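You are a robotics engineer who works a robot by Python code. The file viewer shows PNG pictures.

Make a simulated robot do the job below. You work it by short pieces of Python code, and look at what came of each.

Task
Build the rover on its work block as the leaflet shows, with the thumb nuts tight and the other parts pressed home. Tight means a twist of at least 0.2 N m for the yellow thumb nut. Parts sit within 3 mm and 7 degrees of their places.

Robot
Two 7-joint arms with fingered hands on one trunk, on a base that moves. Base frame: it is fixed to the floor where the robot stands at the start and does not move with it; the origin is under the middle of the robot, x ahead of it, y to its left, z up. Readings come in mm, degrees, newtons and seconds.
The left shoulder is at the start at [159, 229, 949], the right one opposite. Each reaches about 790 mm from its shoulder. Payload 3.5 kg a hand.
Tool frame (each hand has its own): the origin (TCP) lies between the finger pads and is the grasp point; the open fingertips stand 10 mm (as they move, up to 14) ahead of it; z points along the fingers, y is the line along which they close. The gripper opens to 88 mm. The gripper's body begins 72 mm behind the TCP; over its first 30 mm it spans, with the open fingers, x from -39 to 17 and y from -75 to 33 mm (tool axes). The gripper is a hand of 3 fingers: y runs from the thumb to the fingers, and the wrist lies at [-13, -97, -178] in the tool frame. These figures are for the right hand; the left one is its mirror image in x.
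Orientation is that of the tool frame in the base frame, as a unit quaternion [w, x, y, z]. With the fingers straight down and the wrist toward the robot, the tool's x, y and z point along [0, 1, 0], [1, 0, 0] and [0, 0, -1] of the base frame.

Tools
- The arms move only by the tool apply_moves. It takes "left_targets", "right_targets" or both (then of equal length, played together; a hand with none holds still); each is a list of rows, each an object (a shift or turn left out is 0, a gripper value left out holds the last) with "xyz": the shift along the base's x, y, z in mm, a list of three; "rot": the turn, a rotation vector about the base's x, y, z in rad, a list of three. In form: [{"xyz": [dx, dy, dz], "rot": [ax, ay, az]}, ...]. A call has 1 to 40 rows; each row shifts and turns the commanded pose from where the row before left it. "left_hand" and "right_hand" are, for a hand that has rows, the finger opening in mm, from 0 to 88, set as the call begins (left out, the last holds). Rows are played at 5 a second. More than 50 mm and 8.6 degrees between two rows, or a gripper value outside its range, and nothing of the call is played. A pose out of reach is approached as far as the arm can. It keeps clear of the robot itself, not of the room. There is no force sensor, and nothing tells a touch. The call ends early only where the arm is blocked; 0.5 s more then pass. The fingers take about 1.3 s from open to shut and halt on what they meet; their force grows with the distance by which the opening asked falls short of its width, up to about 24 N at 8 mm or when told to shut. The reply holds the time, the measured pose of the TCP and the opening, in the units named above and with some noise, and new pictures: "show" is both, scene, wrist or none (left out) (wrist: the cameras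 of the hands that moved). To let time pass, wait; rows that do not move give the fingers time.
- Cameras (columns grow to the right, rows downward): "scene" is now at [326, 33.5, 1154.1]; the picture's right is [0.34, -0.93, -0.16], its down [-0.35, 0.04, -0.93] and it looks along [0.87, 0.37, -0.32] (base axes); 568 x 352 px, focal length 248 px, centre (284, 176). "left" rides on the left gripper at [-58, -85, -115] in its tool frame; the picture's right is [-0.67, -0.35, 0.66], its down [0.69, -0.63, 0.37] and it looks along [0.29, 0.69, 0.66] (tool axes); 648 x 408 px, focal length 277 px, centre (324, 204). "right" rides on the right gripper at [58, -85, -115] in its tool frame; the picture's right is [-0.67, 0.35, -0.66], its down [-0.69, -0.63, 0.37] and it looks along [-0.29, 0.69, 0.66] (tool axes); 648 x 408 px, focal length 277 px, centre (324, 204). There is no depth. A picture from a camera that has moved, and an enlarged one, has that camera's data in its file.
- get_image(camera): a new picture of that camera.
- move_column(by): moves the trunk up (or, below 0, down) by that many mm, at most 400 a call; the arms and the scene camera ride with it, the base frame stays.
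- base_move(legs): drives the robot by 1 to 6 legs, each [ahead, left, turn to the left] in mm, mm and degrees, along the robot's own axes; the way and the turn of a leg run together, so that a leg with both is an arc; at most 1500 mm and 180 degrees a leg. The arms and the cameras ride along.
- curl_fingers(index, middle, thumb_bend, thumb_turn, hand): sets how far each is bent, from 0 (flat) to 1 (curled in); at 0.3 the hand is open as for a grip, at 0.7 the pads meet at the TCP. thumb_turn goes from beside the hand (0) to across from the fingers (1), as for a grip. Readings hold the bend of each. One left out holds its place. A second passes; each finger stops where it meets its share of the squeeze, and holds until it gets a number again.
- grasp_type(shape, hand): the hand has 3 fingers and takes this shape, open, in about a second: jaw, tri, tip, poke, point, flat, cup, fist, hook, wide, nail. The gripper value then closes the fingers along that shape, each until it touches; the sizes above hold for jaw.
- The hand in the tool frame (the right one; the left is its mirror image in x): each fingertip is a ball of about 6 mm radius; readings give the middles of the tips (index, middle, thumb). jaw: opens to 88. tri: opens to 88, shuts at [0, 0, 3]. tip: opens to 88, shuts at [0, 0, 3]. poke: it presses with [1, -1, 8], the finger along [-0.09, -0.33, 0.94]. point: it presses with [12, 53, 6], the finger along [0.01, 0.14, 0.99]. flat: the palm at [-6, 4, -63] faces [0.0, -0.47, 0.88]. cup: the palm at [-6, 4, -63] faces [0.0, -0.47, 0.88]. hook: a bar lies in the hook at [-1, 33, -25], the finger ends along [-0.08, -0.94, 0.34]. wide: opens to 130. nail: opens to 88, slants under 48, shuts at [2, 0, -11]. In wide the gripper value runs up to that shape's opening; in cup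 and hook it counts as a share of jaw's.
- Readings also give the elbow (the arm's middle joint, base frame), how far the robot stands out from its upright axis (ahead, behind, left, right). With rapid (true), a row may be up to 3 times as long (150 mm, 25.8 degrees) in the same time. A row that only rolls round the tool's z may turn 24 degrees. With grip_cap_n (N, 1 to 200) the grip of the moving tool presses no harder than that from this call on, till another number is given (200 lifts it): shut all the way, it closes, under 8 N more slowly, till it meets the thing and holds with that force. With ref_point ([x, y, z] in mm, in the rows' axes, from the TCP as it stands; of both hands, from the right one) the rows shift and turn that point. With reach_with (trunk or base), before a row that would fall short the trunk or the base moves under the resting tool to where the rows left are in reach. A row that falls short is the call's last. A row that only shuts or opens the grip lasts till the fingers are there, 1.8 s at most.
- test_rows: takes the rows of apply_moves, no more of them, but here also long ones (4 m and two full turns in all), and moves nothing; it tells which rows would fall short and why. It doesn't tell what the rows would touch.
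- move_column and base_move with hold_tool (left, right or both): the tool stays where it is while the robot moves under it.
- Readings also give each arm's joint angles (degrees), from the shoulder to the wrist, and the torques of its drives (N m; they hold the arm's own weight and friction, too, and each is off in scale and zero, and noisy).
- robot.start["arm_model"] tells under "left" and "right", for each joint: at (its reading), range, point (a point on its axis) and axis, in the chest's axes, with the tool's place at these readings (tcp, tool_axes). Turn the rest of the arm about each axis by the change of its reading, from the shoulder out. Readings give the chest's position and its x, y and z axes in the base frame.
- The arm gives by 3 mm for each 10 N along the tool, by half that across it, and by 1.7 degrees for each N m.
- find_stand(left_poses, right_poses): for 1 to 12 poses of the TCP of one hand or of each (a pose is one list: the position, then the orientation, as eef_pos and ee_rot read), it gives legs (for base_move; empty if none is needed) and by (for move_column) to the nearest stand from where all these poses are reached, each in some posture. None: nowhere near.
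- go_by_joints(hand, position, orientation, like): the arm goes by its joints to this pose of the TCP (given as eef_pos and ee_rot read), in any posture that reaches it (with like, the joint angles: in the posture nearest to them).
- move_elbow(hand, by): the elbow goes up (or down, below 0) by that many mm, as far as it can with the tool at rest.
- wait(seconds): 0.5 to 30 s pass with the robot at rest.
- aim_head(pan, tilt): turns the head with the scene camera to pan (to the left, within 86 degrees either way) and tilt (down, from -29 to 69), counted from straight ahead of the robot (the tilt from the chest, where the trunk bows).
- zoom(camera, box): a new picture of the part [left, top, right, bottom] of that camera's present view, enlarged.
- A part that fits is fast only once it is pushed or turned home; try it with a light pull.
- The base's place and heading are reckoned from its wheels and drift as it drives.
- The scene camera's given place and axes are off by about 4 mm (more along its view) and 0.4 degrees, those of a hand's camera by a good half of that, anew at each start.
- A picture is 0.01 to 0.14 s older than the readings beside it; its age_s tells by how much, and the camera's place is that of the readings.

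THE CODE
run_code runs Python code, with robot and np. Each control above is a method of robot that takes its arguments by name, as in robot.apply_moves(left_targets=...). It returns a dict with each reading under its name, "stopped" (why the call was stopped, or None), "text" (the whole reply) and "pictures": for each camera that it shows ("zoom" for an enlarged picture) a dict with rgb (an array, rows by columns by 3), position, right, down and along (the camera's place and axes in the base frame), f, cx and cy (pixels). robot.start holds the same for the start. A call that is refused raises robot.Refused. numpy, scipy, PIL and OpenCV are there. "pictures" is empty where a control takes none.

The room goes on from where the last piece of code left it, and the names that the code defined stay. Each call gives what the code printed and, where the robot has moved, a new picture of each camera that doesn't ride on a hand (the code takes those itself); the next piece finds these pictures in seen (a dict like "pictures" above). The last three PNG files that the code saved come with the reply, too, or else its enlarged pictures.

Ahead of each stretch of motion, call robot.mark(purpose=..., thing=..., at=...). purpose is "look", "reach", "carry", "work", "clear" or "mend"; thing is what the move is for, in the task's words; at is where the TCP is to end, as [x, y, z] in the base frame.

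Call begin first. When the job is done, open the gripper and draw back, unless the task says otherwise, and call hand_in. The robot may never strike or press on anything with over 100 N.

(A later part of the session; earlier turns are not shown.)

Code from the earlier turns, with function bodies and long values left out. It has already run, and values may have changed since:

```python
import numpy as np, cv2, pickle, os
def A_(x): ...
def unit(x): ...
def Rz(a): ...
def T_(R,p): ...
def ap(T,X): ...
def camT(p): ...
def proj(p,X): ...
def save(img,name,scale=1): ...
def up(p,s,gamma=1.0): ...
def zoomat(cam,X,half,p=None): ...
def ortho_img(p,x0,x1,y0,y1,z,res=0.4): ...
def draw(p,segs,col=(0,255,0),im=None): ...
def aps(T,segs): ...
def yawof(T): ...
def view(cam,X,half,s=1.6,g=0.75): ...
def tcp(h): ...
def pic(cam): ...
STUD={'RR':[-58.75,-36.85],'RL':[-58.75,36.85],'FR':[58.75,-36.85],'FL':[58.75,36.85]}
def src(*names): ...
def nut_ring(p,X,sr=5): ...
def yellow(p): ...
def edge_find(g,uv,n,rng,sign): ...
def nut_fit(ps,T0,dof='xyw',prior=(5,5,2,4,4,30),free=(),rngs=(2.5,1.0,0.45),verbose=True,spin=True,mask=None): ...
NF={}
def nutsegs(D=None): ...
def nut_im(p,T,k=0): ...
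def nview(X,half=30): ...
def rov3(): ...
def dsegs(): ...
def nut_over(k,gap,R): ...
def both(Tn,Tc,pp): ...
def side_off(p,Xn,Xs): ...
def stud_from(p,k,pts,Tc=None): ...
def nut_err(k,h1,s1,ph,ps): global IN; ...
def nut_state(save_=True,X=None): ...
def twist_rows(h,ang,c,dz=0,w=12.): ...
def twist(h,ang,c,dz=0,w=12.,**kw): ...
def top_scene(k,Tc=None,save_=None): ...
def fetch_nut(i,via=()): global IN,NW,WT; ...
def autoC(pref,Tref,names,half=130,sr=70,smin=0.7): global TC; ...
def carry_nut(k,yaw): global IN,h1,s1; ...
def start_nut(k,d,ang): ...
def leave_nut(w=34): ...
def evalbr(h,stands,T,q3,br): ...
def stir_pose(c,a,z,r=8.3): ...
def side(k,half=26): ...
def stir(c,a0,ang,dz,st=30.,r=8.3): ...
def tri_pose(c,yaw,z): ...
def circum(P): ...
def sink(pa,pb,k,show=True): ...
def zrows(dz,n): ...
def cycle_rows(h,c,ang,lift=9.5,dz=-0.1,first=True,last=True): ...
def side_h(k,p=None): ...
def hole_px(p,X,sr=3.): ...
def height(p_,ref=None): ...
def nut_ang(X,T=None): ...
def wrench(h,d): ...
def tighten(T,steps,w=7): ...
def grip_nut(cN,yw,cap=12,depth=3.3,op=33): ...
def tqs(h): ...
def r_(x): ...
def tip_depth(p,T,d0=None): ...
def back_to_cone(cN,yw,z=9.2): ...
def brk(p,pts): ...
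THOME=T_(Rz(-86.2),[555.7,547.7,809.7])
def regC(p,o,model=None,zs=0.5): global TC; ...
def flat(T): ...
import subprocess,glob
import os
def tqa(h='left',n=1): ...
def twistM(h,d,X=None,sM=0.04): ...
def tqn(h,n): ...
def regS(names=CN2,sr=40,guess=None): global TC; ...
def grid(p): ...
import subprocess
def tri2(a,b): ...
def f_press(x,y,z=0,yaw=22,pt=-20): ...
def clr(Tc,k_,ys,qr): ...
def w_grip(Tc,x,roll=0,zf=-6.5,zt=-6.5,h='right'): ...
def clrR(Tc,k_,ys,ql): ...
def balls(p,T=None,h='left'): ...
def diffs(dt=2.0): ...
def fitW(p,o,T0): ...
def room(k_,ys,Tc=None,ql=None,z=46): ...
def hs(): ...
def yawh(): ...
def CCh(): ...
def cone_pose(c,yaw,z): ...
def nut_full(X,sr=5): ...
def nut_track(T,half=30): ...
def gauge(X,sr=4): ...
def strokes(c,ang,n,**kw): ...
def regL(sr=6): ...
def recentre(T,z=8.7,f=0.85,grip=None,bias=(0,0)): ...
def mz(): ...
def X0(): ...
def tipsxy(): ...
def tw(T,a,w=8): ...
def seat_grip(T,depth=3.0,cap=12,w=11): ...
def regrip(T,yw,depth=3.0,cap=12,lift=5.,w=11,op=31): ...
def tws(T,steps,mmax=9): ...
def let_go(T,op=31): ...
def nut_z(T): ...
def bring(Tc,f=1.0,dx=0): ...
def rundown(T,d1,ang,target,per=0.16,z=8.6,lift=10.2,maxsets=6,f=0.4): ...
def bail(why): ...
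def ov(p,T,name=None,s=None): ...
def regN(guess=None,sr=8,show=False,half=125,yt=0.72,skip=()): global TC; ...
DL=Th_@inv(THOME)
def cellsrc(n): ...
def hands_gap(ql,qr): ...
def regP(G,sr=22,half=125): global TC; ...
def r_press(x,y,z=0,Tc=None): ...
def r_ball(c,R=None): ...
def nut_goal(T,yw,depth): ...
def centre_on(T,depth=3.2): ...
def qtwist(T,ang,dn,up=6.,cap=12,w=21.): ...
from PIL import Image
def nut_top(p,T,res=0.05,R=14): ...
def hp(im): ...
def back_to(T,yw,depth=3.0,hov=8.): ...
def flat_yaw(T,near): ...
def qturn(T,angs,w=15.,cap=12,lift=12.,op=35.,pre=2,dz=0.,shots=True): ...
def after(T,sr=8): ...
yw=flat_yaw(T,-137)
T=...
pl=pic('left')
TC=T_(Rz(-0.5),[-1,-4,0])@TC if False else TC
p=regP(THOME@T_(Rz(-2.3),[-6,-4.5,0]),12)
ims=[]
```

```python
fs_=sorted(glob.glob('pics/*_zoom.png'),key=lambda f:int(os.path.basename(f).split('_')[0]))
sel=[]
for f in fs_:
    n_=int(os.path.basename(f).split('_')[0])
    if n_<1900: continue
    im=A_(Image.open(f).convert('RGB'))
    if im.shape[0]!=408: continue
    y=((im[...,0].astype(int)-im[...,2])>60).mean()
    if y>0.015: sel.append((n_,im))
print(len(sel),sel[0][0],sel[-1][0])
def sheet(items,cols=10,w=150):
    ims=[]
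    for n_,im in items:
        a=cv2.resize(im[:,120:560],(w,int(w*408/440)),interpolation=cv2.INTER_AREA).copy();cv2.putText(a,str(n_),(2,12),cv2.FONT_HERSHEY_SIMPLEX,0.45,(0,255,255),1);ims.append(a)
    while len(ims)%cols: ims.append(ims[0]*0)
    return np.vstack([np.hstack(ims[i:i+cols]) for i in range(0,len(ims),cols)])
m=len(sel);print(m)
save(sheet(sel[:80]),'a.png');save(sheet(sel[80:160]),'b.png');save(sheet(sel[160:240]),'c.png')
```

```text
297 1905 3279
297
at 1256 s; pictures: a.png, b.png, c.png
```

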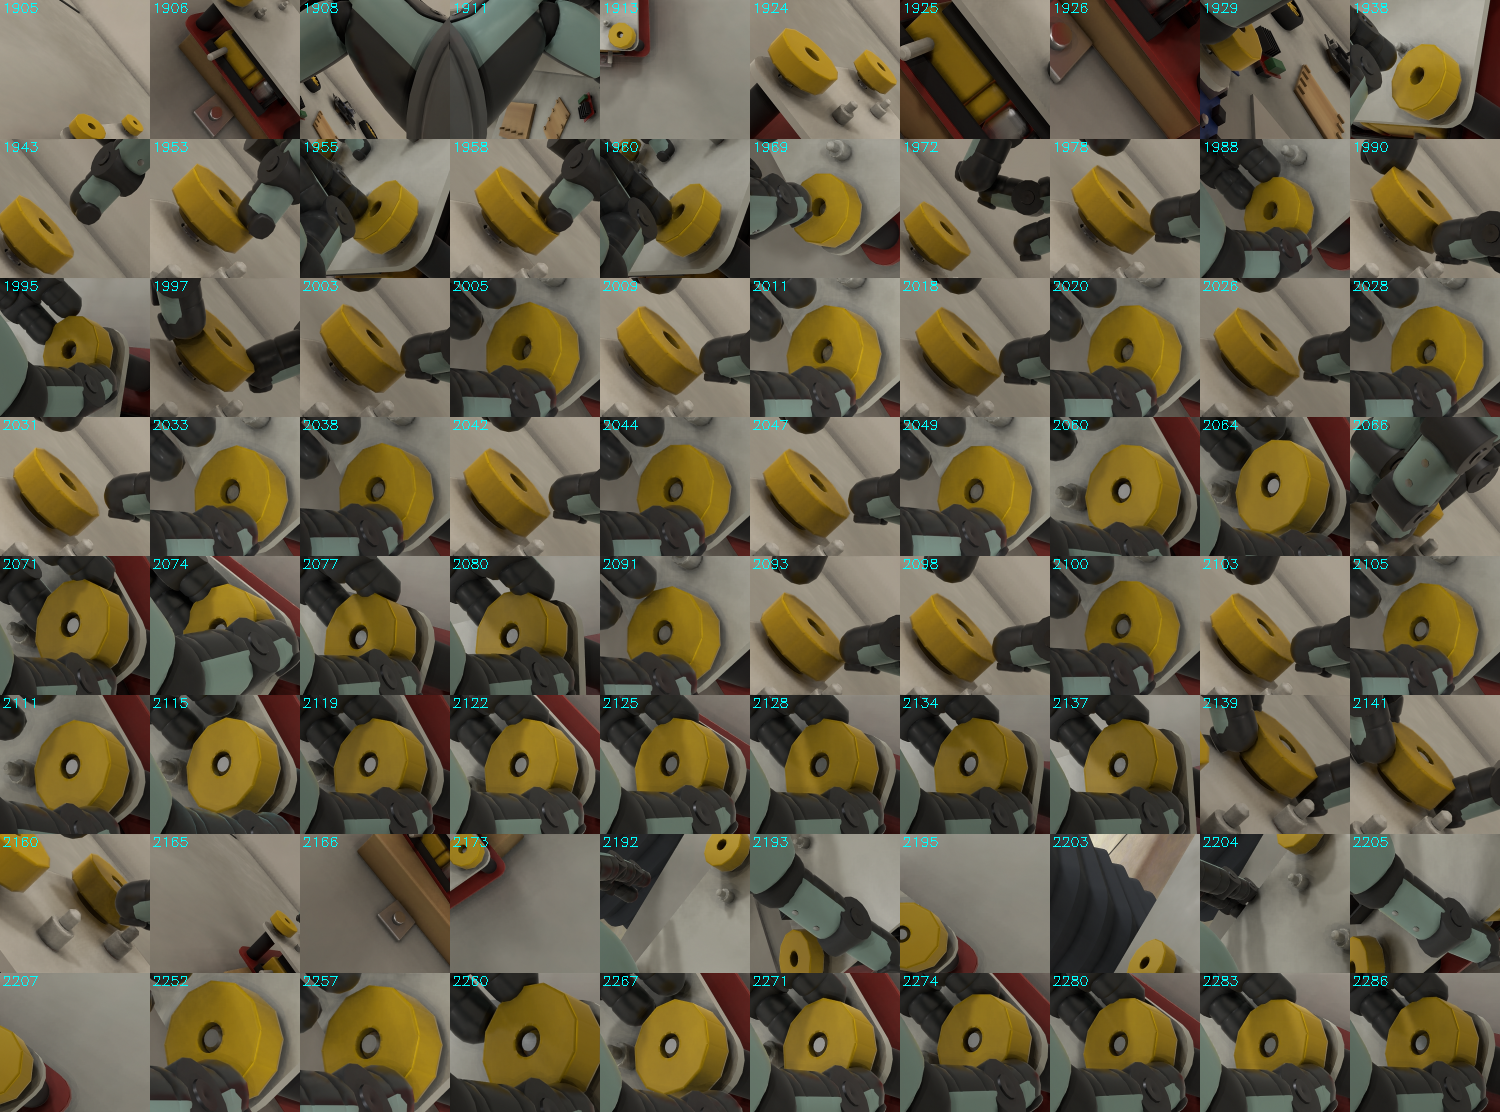

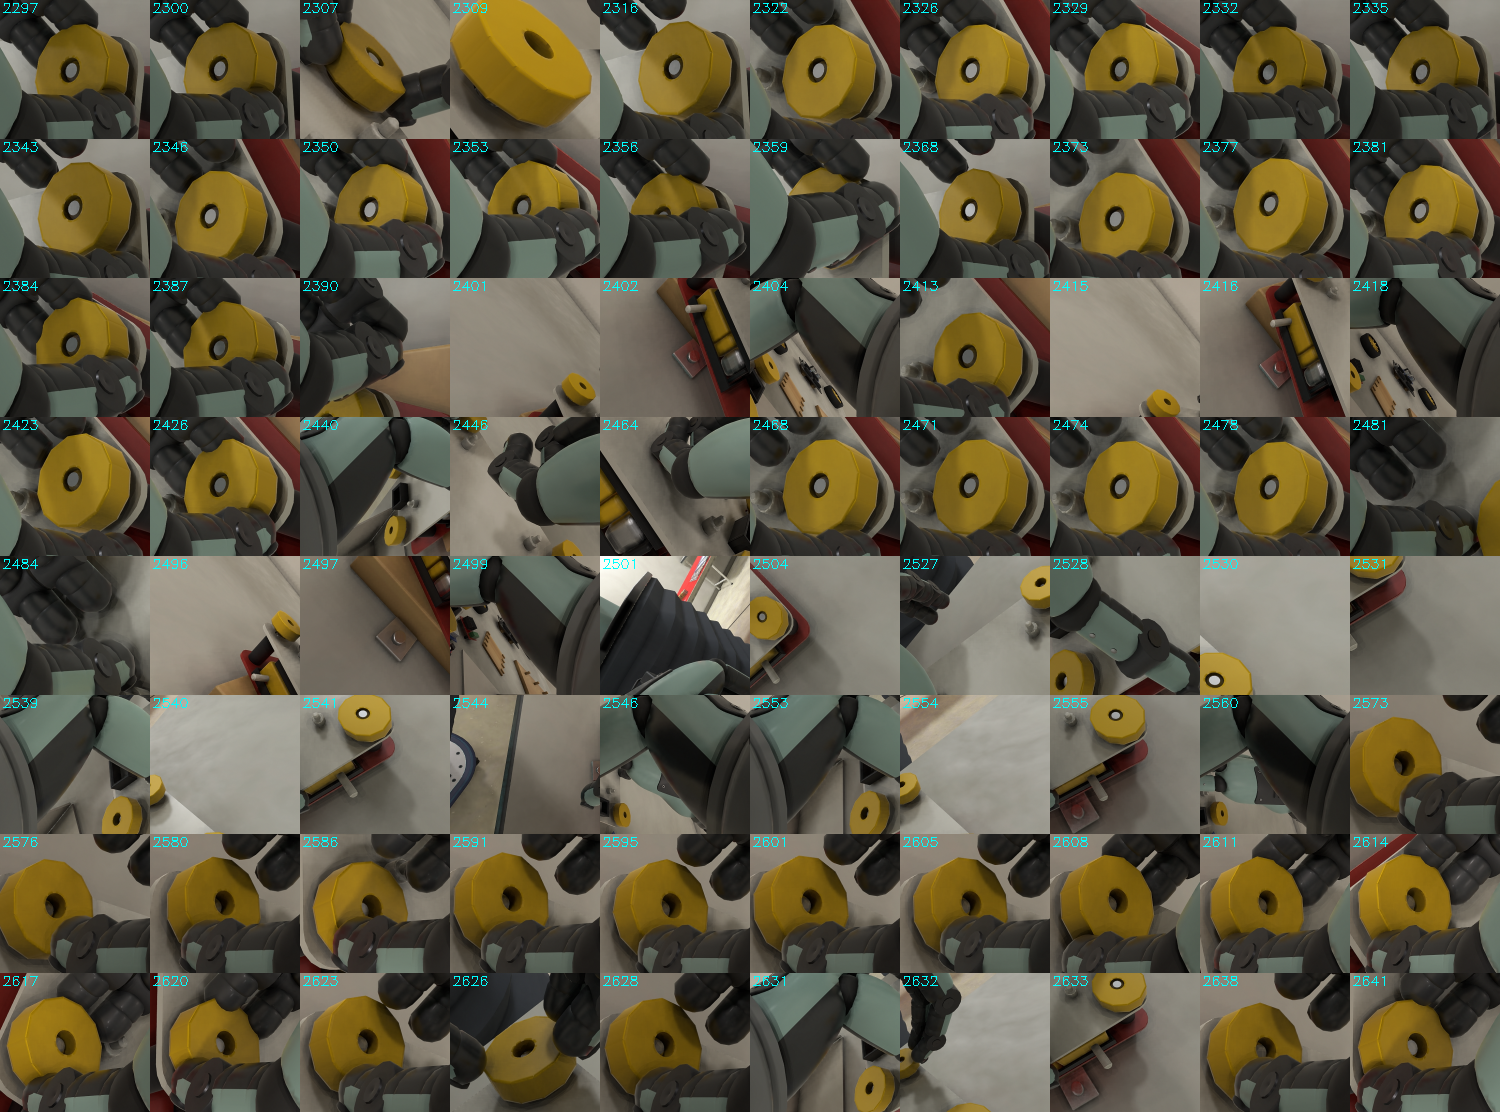

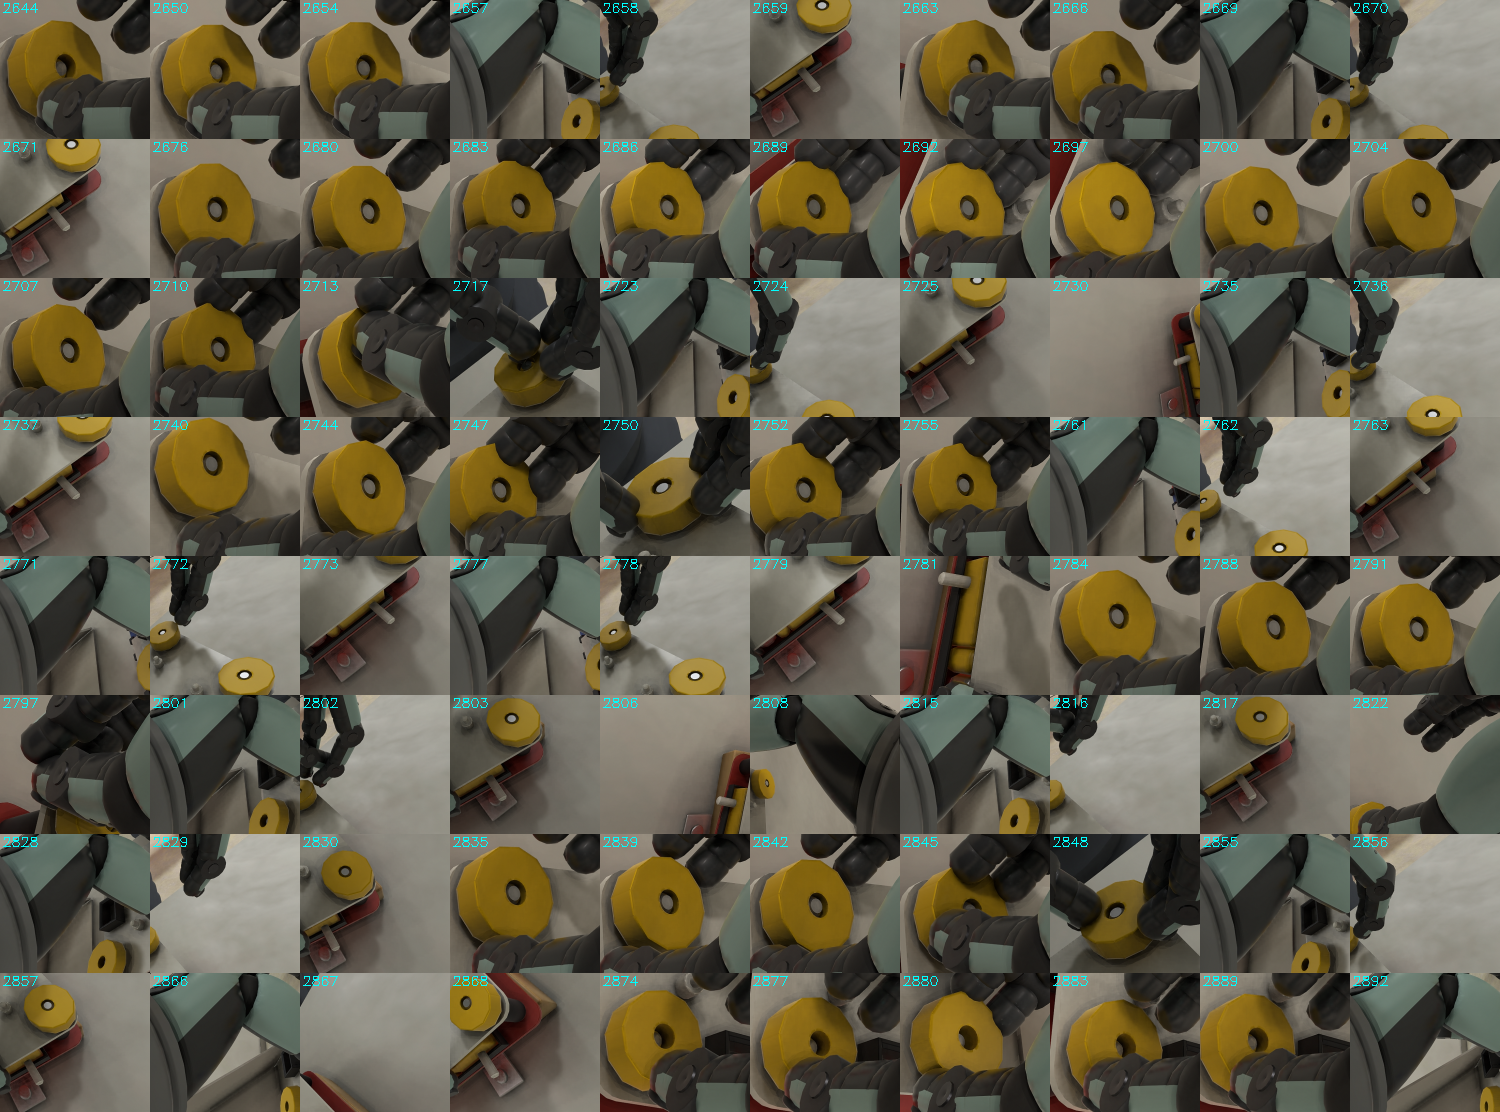

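```python
D_=dict(sel)
save(sheet([(n,D_[n]) for n in (2119,2137,2271,2286,2300,2326,2335,2343,2350,2353,2381,2387)],4,370),'a.png')
save(sheet([(n,D_[n]) for n in (2614,2620,2683,2686,2689,2692,2710,2747,2750,2755,2845,2848)],4,370),'b.png')
for n in range(333,340): print(cellsrc(n)[:700].strip())
```

```text
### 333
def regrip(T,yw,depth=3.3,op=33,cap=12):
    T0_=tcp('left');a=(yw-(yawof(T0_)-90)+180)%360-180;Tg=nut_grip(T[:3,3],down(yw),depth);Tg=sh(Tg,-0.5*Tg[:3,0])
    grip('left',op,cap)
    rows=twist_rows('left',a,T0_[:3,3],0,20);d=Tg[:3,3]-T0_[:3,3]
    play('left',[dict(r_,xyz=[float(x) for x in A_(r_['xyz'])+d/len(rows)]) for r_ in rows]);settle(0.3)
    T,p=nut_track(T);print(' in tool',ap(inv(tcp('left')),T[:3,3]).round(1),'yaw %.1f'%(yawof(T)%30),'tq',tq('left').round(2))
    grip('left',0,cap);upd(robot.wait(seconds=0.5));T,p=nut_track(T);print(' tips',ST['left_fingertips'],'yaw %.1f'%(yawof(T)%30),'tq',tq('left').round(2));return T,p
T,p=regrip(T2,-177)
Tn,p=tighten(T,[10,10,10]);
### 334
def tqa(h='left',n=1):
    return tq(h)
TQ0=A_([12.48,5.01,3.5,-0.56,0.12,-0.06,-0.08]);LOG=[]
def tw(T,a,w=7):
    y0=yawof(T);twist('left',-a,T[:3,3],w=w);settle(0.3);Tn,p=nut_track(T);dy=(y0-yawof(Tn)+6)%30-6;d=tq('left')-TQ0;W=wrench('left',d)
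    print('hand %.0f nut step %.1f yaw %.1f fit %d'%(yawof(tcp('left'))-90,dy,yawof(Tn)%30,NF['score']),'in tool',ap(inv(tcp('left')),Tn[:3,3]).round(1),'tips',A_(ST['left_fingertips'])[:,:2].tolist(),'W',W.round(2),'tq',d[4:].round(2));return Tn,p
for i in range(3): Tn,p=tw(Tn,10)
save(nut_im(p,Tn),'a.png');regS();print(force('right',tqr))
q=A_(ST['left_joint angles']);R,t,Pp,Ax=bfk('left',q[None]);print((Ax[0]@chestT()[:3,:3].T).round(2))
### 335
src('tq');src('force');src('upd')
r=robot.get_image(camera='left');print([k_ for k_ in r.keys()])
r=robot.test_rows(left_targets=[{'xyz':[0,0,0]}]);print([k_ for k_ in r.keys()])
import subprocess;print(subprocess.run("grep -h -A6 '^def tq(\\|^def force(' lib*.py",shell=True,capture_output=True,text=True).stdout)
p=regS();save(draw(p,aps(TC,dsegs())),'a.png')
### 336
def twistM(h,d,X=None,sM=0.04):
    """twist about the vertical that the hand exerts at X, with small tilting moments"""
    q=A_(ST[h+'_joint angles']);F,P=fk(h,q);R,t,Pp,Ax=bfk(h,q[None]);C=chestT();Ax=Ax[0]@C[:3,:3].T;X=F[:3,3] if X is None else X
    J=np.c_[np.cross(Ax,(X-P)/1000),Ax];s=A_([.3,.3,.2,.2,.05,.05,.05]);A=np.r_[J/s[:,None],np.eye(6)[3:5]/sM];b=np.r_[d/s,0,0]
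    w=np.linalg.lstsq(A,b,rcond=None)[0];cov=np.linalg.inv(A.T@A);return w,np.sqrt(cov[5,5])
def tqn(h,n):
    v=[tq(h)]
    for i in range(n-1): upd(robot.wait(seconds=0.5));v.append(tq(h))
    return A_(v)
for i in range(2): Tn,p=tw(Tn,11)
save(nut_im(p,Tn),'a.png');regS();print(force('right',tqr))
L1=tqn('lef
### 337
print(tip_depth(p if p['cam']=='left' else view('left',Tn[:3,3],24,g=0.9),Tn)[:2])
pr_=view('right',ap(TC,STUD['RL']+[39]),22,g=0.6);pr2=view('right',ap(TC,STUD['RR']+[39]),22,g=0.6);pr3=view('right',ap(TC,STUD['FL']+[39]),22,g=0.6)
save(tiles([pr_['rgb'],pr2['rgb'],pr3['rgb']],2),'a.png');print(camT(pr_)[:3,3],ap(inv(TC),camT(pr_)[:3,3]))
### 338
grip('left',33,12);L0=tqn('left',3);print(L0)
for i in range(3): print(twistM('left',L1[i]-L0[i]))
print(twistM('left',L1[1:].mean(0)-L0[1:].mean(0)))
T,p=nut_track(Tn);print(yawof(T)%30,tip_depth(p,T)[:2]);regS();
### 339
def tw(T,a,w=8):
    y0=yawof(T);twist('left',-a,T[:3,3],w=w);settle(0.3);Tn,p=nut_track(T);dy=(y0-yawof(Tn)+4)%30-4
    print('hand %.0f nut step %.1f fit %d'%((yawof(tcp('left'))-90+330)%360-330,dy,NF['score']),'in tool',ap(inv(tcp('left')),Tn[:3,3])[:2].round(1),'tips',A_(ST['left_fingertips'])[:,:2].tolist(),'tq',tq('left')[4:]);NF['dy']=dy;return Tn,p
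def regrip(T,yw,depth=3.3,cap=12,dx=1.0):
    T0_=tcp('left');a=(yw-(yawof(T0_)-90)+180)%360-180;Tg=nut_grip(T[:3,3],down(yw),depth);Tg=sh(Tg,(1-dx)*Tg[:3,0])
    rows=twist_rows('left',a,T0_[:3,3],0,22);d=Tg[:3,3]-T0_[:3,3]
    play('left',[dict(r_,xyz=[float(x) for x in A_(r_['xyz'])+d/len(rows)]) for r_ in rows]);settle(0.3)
at 1256 s; pictures: a.png, b.png
```

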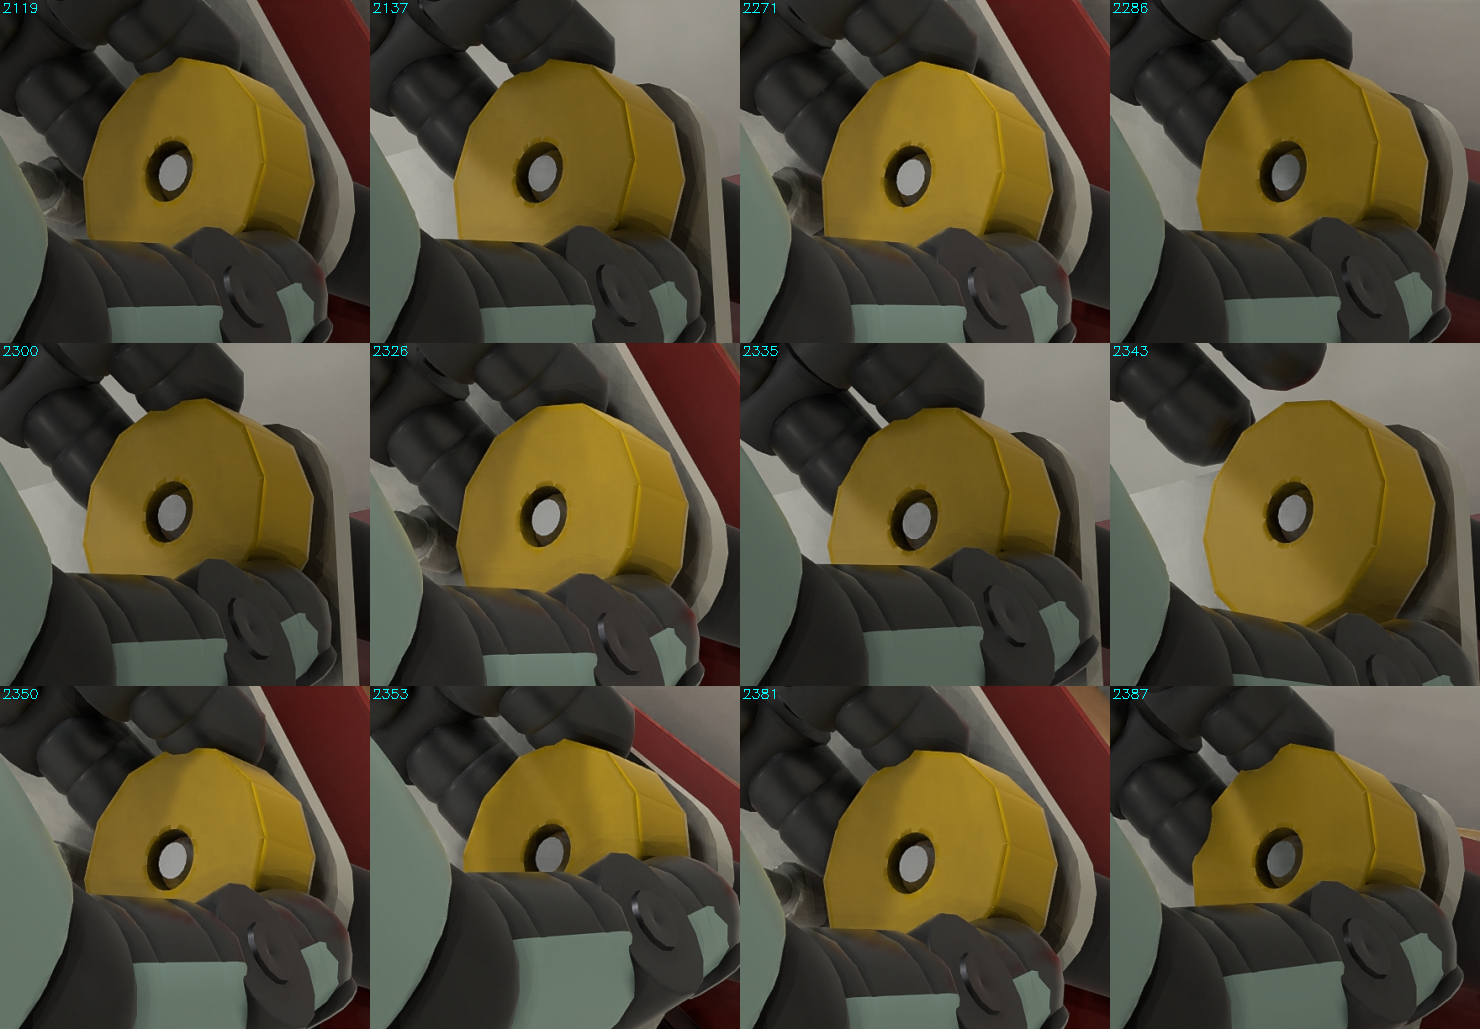

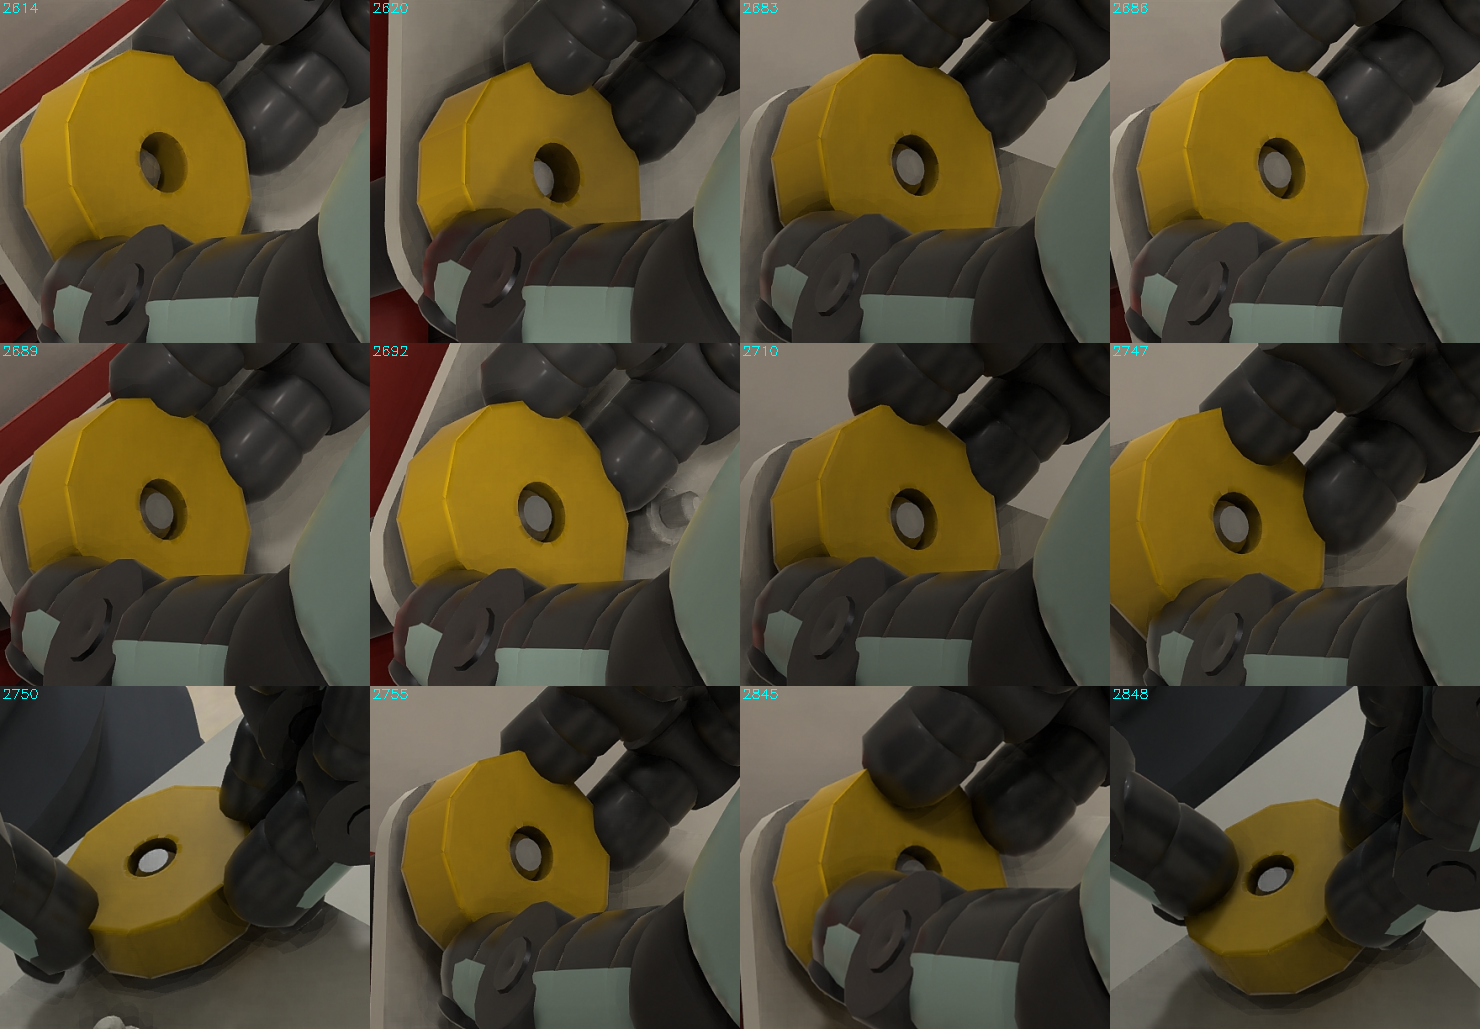

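```python
print([n for n,_ in sel if n>3000])
late=[n for n,_ in sel if n>3040]
save(sheet([(n,D_[n]) for n in (2115,2267,2316,2322,2343,2346,3222)]+[(n,D_[n]) for n in late if 3085<n<3150][:5],4,370),'a.png')
save(sheet([(n,D_[n]) for n in late],8,185),'b.png')
```

```text
[3010, 3012, 3015, 3017, 3031, 3042, 3054, 3058, 3066, 3075, 3088, 3092, 3095, 3102, 3136, 3140, 3144, 3149, 3157, 3214, 3218, 3222, 3224, 3229, 3234, 3239, 3243, 3248, 3256, 3260, 3265, 3275, 3277, 3279]
at 1256 s; pictures: a.png, b.png
```

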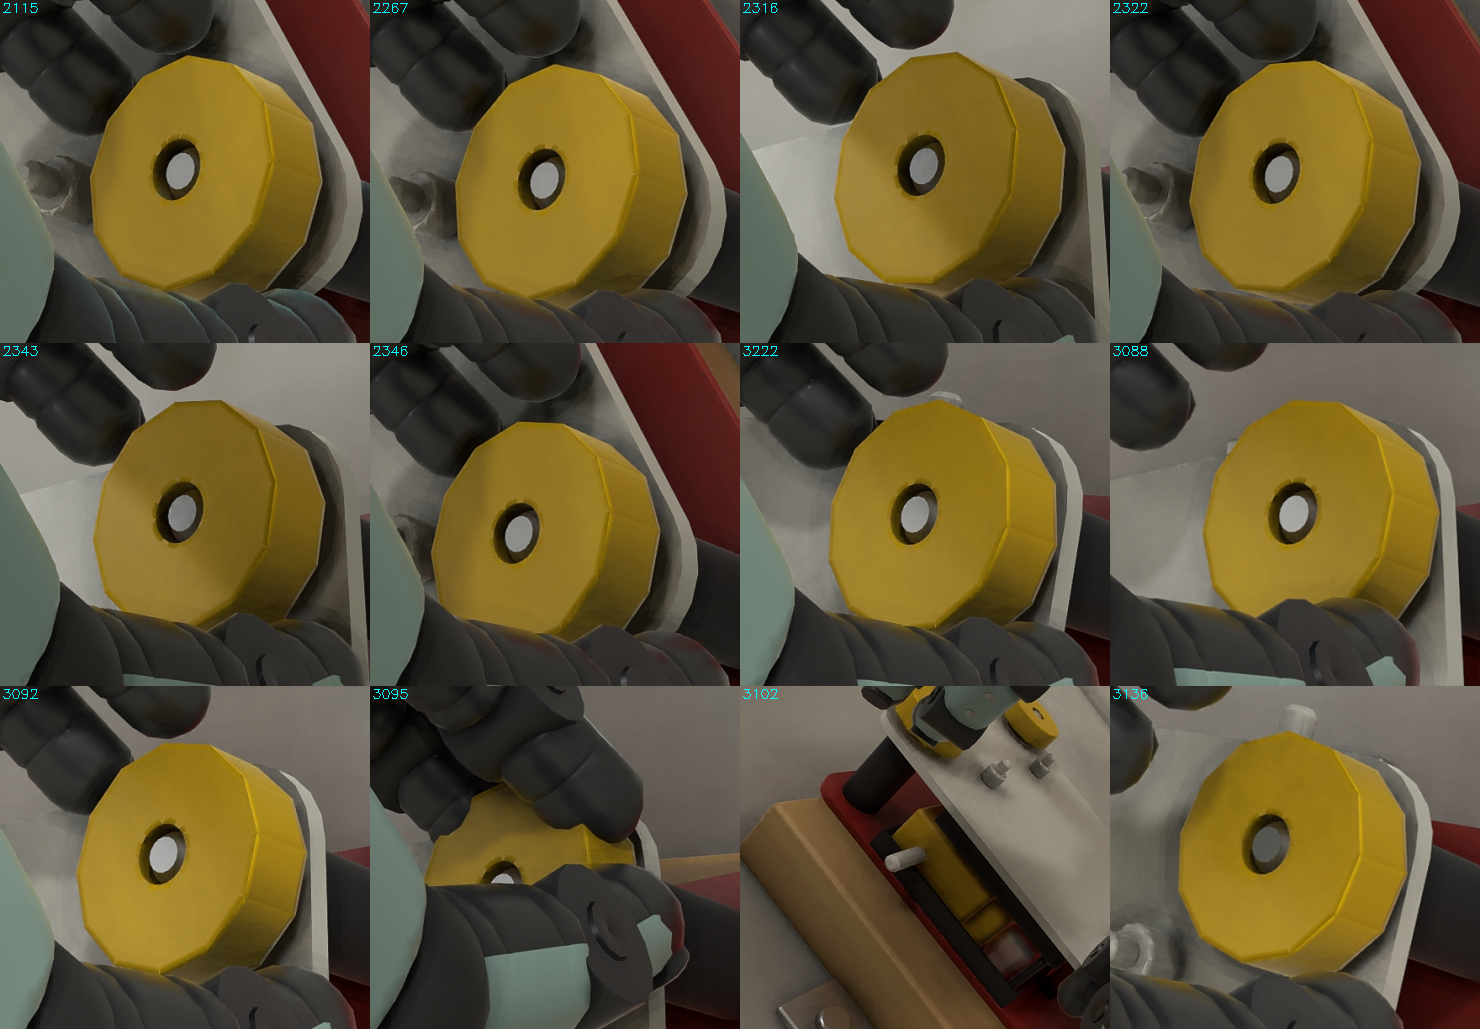

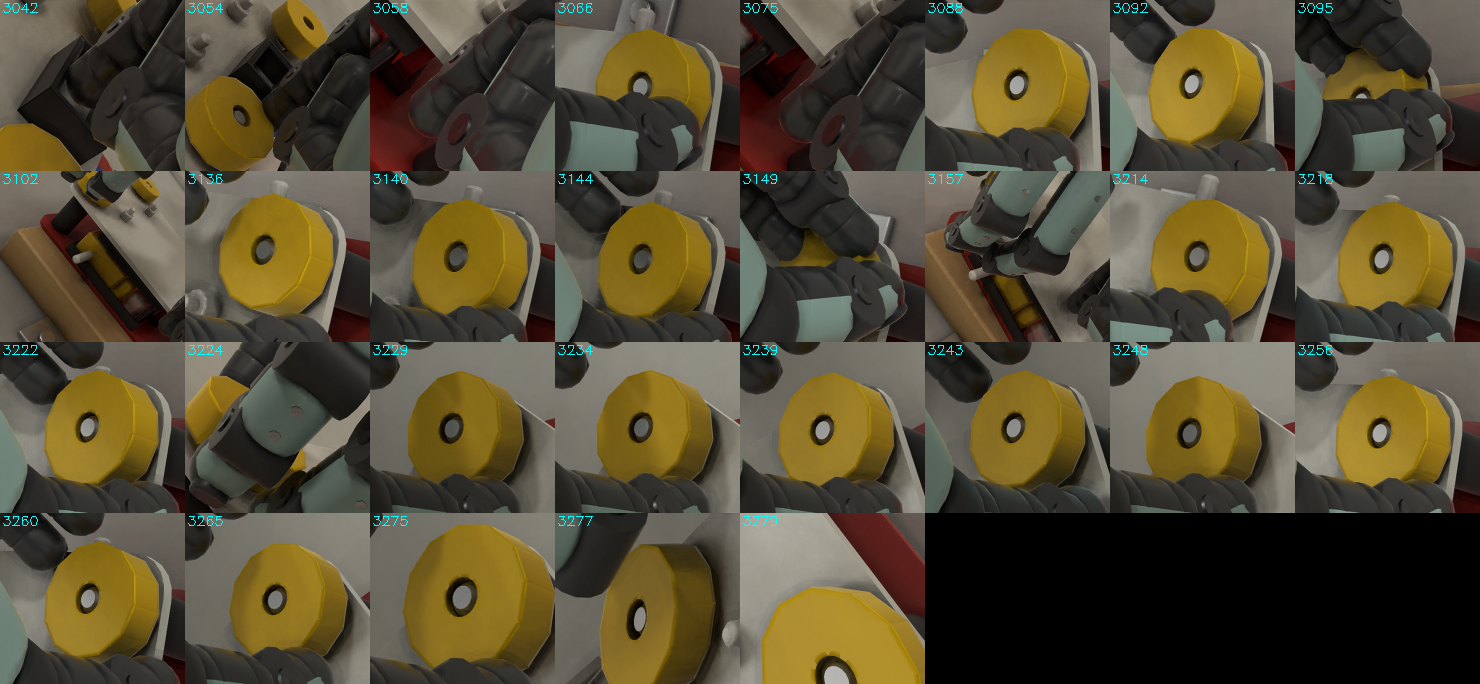

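```python
Xr=ap(tcp('left'),[1.8,-0.3,-0.5]);pref_=zoomat('left',Xr,30)
def old_gauge(n,pref=pref_,X=Xr,mirror=False):
    im=D_[n][:,::-1].copy() if mirror else D_[n]
    q=up(dict(pref,rgb=im),1.6,0.9);c0,s_=nut_ring(q,X,6);T=nut_fit(q,T_(np.eye(3),c0),'xyw',verbose=False);T=nut_fit(q,T,'xyzw',prior=(25,25,25,4,4,30),verbose=False);d=tip_depth(q,T);e=(d[2]-d[3]);n_=np.cross([0,0,1],unit((d[3]-camT(q)[:3,3])*A_([1,1,0])))
    return '%d: %.2f e%.2f y%.0f (%d)'%(n,d[0],e@n_,(yawof(T)-yawh())%30,NF['score'])
for grp in ((2060,2064,2071,2077,2080),(2111,2115,2119,2122,2125,2128,2134,2137),(2267,2271,2274,2280,2283,2286,2297,2300,2316),(2322,2326,2329,2332,2335,2343),(2346,2350,2368),(2373,2377,2381,2384,2387),(2413,2423,2426,2468,2478),(3092,3144,3222,3243,3260,3265)):
    out=[]
    for n in grp:
        try: out.append(old_gauge(n))
        except Exception as e: out.append('%d err'%n)
    print(' | '.join(out))
for grp in ((2676,2680,2683,2686,2689,2692,2697),(2700,2704,2707,2710),(2740,2744,2784,2788,2791,2835,2842)):
    out=[]
    for n in grp:
        try: out.append(old_gauge(n,mirror=True))
        except Exception as e: out.append('%d err'%n)
    print('R',' | '.join(out))
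```

```text
<string>:52: RuntimeWarning: invalid value encountered in power
<string>:52: RuntimeWarning: invalid value encountered in cast
2060: 1.00 e0.00 y30 (27) | 2064: 1.04 e0.00 y0 (38) | 2071: 1.04 e0.00 y13 (35) | 2077: 1.00 e0.00 y13 (29) | 2080: 1.00 e0.00 y13 (28)
2111: 0.64 e0.00 y24 (29) | 2115: 0.72 e0.00 y24 (37) | 2119: 0.72 e0.00 y24 (30) | 2122: 0.68 e0.00 y24 (30) | 2125: 0.64 e0.00 y25 (29) | 2128: 0.60 e0.00 y25 (30) | 2134: 0.60 e0.00 y25 (30) | 2137: 0.56 e0.00 y27 (30)
2267: 0.56 e0.15 y23 (37) | 2271: 0.56 e0.00 y26 (30) | 2274: 0.52 e0.00 y2 (28) | 2280: 0.52 e0.00 y5 (31) | 2283: 0.48 e0.00 y4 (28) | 2286: 0.48 e0.00 y7 (28) | 2297: 0.52 e0.00 y5 (28) | 2300: 0.52 e0.00 y9 (29) | 2316: 0.52 e0.00 y8 (39)
2322: 0.48 e0.00 y6 (36) | 2326: 0.48 e0.00 y7 (29) | 2329: 0.48 e0.00 y26 (30) | 2332: 0.44 e0.00 y1 (29) | 2335: 0.48 e0.00 y5 (28) | 2343: 0.44 e0.00 y5 (37)
2346: 0.44 e0.00 y1 (33) | 2350: 0.48 e0.00 y2 (24) | 2368: 0.44 e0.00 y25 (30)
2373: 0.40 e0.00 y30 (32) | 2377: 0.44 e0.00 y30 (34) | 2381: 0.40 e0.00 y30 (28) | 2384: 0.44 e0.00 y21 (28) | 2387: 0.40 e0.00 y24 (26)
2413: 0.16 e0.00 y10 (20) | 2423: 0.20 e0.15 y9 (35) | 2426: 0.40 e0.15 y11 (27) | 2468: 0.36 e0.00 y6 (32) | 2478: 0.36 e0.00 y6 (37)
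3092: 0.24 e0.15 y1 (41) | 3144: 0.20 e0.00 y16 (41) | 3222: 0.20 e0.15 y15 (41) | 3243: 0.20 e0.00 y15 (43) | 3260: 0.20 e0.15 y15 (44) | 3265: 0.12 e0.00 y3 (24)
R 2676: 0.76 e0.00 y3 (23) | 2680: 0.84 e0.00 y3 (36) | 2683: 0.88 e0.00 y4 (27) | 2686: 0.80 e0.00 y0 (31) | 2689: 0.68 e0.00 y1 (29) | 2692: 0.64 e0.00 y26 (31) | 2697: 0.64 e0.00 y27 (40)
R 2700: 0.64 e0.00 y10 (32) | 2704: 0.64 e0.15 y10 (38) | 2707: 0.64 e0.00 y10 (36) | 2710: 0.64 e0.00 y10 (26)
R 2740: 0.52 e0.00 y24 (26) | 2744: 0.64 e0.00 y24 (41) | 2784: 0.52 e0.00 y28 (23) | 2788: 0.60 e0.00 y29 (40) | 2791: 0.60 e0.00 y30 (39) | 2835: 0.72 e0.00 y5 (25) | 2842: 0.80 e0.00 y4 (39)
at 1256 s; pictures: 3281_zoom.png
```

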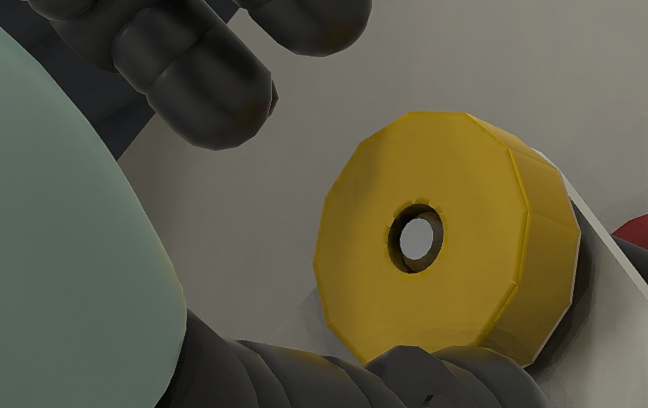

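```python
def circ_fit(o,c,r,res,sign,w=0.5):
    t=np.linspace(0,2*np.pi,90,endpoint=False);u=np.c_[np.cos(t),np.sin(t)];c=A_(c,float)
    for it in range(3):
        rr=np.arange(r-w,r+w,0.02);P=c[None,None]+rr[None,:,None]*u[:,None,:]
        xs=((P[...,0]+7)/res-0.5).astype('float32');ys=((7-P[...,1])/res-0.5).astype('float32');v=cv2.remap(o,xs,ys,cv2.INTER_LINEAR);g=np.gradient(cv2.GaussianBlur(v,(0,0),3,sigmaY=0.01),axis=1)*sign
        i=g.argmax(1);m=g.max(1);ok=(m>0.35*np.median(m))&(i>1)&(i<len(rr)-2);R=rr[i]
        A=np.c_[u,np.ones(90)];wt=ok*1.
        for _ in range(4):
            x=np.linalg.lstsq(A*wt[:,None],R*wt,rcond=None)[0];e=R-A@x;wt=ok/np.sqrt(1+(e/0.04)**2)
        c=c+x[:2];r=x[2];w=0.35
    return c,r,np.median(np.abs(e[ok]))
def offs(q,T):
    d=tip_depth(q,T);c=d[3];cam=camT(q)[:3,3];res=0.02
    o=ortho_img(q,c[0]-7,c[0]+7,c[1]-7,c[1]+7,c[2],res).astype('float32');v=c-cam;tn=np.linalg.norm(v[:2])/-v[2];a=unit(v[:2]);n=A_([-a[1],a[0]])
    ch,rh,eh=circ_fit(cv2.GaussianBlur(o[...,0],(0,0),2),[0,0],3.33,res,1,0.4);cs,rs,es=circ_fit(cv2.GaussianBlur(o[...,2],(0,0),2),-a*d[0]*tn+((d[2]-c)[:2]@n)*n,1.97,res,-1,0.35)
    co=T[:2,3]-c[:2]
    return -(cs-ch)@a,(cs-ch)@n,tn,a,rh,rs,(co-ch)@a,(co-ch)@n
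def old_offs(n,yw,mirror=False):
    q=up(dict(pref_,rgb=D_[n]),1.6,0.9);c0,s_=nut_ring(q,Xr,6);T=nut_fit(q,T_(np.eye(3),c0),'xyw',verbose=False);T=nut_fit(q,T,'xyzw',prior=(25,25,25,4,4,30),verbose=False);r=offs(q,T)
    return (r[0],r[1],r[2],(Rz(yw-yawh())[:2,:2]@r[3]))+r[4:]
def solve_d(rs):
    A=[];b=[]
    for al,la,tn,a,*_ in rs: A+=[[tn,-a[0],-a[1]],[0,-a[1],a[0]]];b+=[al,la]
    x=np.linalg.lstsq(A_(A),A_(b),rcond=None)[0];return x.round(2),np.abs(A_(A)@x-b).max().round(2)
G_={'RL near seat':[(2115,-177),(2137,-240)],'RL 2':[(2267,-177),(2316,-239)],'RL 3':[(2322,-177),(2343,-240)],'RL 4':[(2346,-177),(2368,-240),(2377,-177)],'RR':[(3222,-135),(3229,-199),(3243,-165),(3248,-200),(3260,-135),(3265,-184)]}
for nm,g in G_.items():
    rs=[old_offs(*a) for a in g];print(nm,solve_d(rs));[print('   ',a,np.round([r[0],r[1],r[2],r[4],r[5],r[6],r[7]],2)) for a,r in zip(g,rs)]
```

```text
Traceback (most recent call last):
  File "code458", line 27, in <module>
    rs=[old_offs(*a) for a in g];print(nm,solve_d(rs));[print('   ',a,np.round([r[0],r[1],r[2],r[4],r[5],r[6],r[7]],2)) for a,r in zip(g,rs)]
        ~~~~~~~~^^^^
  File "code458", line 19, in old_offs
    q=up(dict(pref_,rgb=D_[n]),1.6,0.9);c0,s_=nut_ring(q,Xr,6);T=nut_fit(q,T_(np.eye(3),c0),'xyw',verbose=False);T=nut_fit(q,T,'xyzw',prior=(25,25,25,4,4,30),verbose=False);r=offs(q,T)
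                                                                                                                                                                               ~~~~^^^^^
  File "code458", line 15, in offs
    ch,rh,eh=circ_fit(cv2.GaussianBlur(o[...,0],(0,0),2),[0,0],3.33,res,1,0.4);cs,rs,es=circ_fit(cv2.GaussianBlur(o[...,2],(0,0),2),-a*d[0]*tn+((d[2]-c)[:2]@n)*n,1.97,res,-1,0.35)
             ~~~~~~~~^^^^^^^^^^^^^^^^^^^^^^^^^^^^^^^^^^^^^^^^^^^^^^^^^^^^^^^^^
  File "code458", line 2, in circ_fit
    t=np.linspace(0,2*np.pi,90,endpoint=False);u=np.c_[np.cos(t),np.sin(t)];c=A_(c,float)
                                                                              ~~^^^^^^^^^
TypeError: A_() takes 1 positional argument but 2 were given
at 1256 s; pictures: none, as the robot has not moved
```

```python
s_=cellsrc(458).split('\n',1)[1].replace("c=A_(c,float)","c=np.array(c,float)");exec(s_)
```

```text
RL near seat (array([0.63, 0.  , 0.04]), np.float64(0.05))
    (2115, -177) [ 0.65  0.    0.93  3.39  2.01  0.04 -0.01]
    (2137, -240) [ 0.53 -0.    0.94  3.36  1.99  0.    0.  ]
RL 2 (array([0.52, 0.  , 0.02]), np.float64(0.02))
    (2267, -177) [ 0.52  0.    0.93  3.39  2.    0.07 -0.03]
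    (2316, -239) [ 0.45 -0.    0.93  3.4   2.01  0.02 -0.01]
RL 3 (array([ 0.46, -0.  ,  0.01]), np.float64(0.01))
    (2322, -177) [ 0.45 -0.    0.94  3.4   2.01  0.03 -0.03]
    (2343, -240) [ 0.42 -0.    0.93  3.4   2.01 -0.01 -0.02]
RL 4 (array([ 0.43,  0.  , -0.  ]), np.float64(0.01))
    (2346, -177) [ 0.42 -0.    0.96  3.4   2.01  0.02 -0.03]
    (2368, -240) [ 0.41 -0.    0.93  3.4   2.03 -0.07 -0.07]
    (2377, -177) [ 0.4   0.    0.94  3.4   2.01  0.09 -0.02]
RR (array([ 0.21, -0.  , -0.01]), np.float64(0.02))
    (3222, -135) [ 0.2   0.    0.93  3.39  2.01 -0.   -0.04]
    (3229, -199) [0.18 0.01 0.94 3.45 2.04 0.21 0.01]
    (3243, -165) [ 0.19  0.    0.93  3.4   2.02  0.04 -0.01]
    (3248, -200) [0.19 0.01 0.95 3.44 2.04 0.2  0.04]
    (3260, -135) [ 0.19  0.    0.93  3.4   2.01  0.02 -0.03]
    (3265, -184) [0.16 0.01 0.92 3.44 2.04 0.18 0.01]
at 1256 s; pictures: none, as the robot has not moved
```

```python
for n in range(392,401): print(cellsrc(n)[:620].strip())
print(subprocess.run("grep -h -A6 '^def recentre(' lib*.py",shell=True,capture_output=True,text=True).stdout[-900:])
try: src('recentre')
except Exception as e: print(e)
```

```text
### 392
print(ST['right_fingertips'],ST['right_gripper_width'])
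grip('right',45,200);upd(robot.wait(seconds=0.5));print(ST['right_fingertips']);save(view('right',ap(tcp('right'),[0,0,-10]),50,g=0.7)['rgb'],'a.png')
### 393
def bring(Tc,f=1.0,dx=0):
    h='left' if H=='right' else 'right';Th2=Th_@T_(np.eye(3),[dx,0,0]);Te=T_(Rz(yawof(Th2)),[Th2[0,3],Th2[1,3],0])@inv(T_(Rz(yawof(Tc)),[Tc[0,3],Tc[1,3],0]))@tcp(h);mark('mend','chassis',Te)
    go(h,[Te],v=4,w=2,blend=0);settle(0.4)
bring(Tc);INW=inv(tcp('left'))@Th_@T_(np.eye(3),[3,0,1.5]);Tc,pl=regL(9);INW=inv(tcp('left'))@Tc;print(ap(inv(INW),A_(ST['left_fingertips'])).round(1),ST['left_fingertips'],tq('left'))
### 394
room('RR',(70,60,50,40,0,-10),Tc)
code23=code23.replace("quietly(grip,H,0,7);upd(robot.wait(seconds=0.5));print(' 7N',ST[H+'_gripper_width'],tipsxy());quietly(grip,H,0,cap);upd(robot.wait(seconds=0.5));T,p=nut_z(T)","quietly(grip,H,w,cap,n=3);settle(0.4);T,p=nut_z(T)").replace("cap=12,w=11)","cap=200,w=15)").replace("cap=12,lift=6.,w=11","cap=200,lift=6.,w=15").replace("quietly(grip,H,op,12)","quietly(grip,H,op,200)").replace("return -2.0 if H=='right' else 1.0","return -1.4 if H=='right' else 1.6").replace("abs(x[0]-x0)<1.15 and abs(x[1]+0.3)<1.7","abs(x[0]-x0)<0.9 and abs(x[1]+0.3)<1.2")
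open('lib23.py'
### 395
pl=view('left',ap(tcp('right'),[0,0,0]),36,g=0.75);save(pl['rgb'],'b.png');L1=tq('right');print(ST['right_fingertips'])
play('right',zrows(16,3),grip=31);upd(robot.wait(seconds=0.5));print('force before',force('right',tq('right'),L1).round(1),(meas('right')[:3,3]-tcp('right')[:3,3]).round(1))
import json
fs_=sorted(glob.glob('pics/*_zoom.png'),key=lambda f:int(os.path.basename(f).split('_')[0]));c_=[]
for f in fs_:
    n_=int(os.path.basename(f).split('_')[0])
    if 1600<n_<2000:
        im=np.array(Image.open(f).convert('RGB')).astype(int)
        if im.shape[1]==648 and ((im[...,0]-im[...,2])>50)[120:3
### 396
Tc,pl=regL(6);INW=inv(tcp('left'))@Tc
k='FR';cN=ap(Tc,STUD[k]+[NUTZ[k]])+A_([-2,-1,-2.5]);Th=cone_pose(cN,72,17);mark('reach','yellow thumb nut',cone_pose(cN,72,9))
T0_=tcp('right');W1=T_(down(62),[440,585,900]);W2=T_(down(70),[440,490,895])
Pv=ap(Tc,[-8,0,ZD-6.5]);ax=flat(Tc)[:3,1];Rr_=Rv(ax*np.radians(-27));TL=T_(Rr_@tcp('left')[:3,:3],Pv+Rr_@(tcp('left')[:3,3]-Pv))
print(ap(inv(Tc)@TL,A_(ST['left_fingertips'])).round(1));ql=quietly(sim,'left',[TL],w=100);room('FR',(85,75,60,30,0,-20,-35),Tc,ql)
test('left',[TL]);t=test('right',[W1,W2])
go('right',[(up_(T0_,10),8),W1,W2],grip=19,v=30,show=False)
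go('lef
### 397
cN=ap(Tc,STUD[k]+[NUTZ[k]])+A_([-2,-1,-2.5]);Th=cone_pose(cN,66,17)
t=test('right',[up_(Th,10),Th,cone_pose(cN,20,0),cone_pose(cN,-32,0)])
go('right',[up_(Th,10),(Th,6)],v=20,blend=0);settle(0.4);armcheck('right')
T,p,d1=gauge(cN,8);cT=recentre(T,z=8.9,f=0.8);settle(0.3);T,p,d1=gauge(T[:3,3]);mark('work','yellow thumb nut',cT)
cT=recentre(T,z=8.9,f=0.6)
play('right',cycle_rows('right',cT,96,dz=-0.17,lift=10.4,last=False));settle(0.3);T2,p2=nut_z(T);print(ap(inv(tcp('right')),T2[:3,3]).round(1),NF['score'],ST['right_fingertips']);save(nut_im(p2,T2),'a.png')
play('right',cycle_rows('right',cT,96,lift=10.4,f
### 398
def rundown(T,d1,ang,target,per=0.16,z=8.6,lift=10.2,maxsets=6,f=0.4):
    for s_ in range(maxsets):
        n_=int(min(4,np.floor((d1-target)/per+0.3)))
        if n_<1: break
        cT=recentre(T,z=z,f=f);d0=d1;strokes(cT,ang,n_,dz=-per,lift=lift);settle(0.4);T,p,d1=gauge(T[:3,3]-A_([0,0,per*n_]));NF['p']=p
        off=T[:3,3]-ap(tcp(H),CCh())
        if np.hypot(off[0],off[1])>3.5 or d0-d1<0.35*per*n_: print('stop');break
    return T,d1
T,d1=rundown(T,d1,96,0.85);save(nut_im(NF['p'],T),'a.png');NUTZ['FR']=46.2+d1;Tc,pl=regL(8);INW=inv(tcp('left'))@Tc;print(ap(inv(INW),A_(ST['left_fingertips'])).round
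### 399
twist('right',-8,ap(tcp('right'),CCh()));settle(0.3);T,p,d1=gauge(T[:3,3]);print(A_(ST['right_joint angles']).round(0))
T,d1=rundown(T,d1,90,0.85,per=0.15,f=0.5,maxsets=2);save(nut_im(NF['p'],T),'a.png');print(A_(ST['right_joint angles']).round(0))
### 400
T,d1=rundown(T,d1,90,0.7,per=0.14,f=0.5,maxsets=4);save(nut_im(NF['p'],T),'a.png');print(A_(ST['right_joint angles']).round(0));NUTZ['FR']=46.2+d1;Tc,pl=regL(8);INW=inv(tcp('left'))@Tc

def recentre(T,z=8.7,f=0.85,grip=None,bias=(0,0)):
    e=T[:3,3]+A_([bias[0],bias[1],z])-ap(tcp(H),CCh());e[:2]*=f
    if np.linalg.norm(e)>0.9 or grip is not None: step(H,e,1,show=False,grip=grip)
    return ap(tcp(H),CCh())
at 1256 s; pictures: none, as the robot has not moved
```

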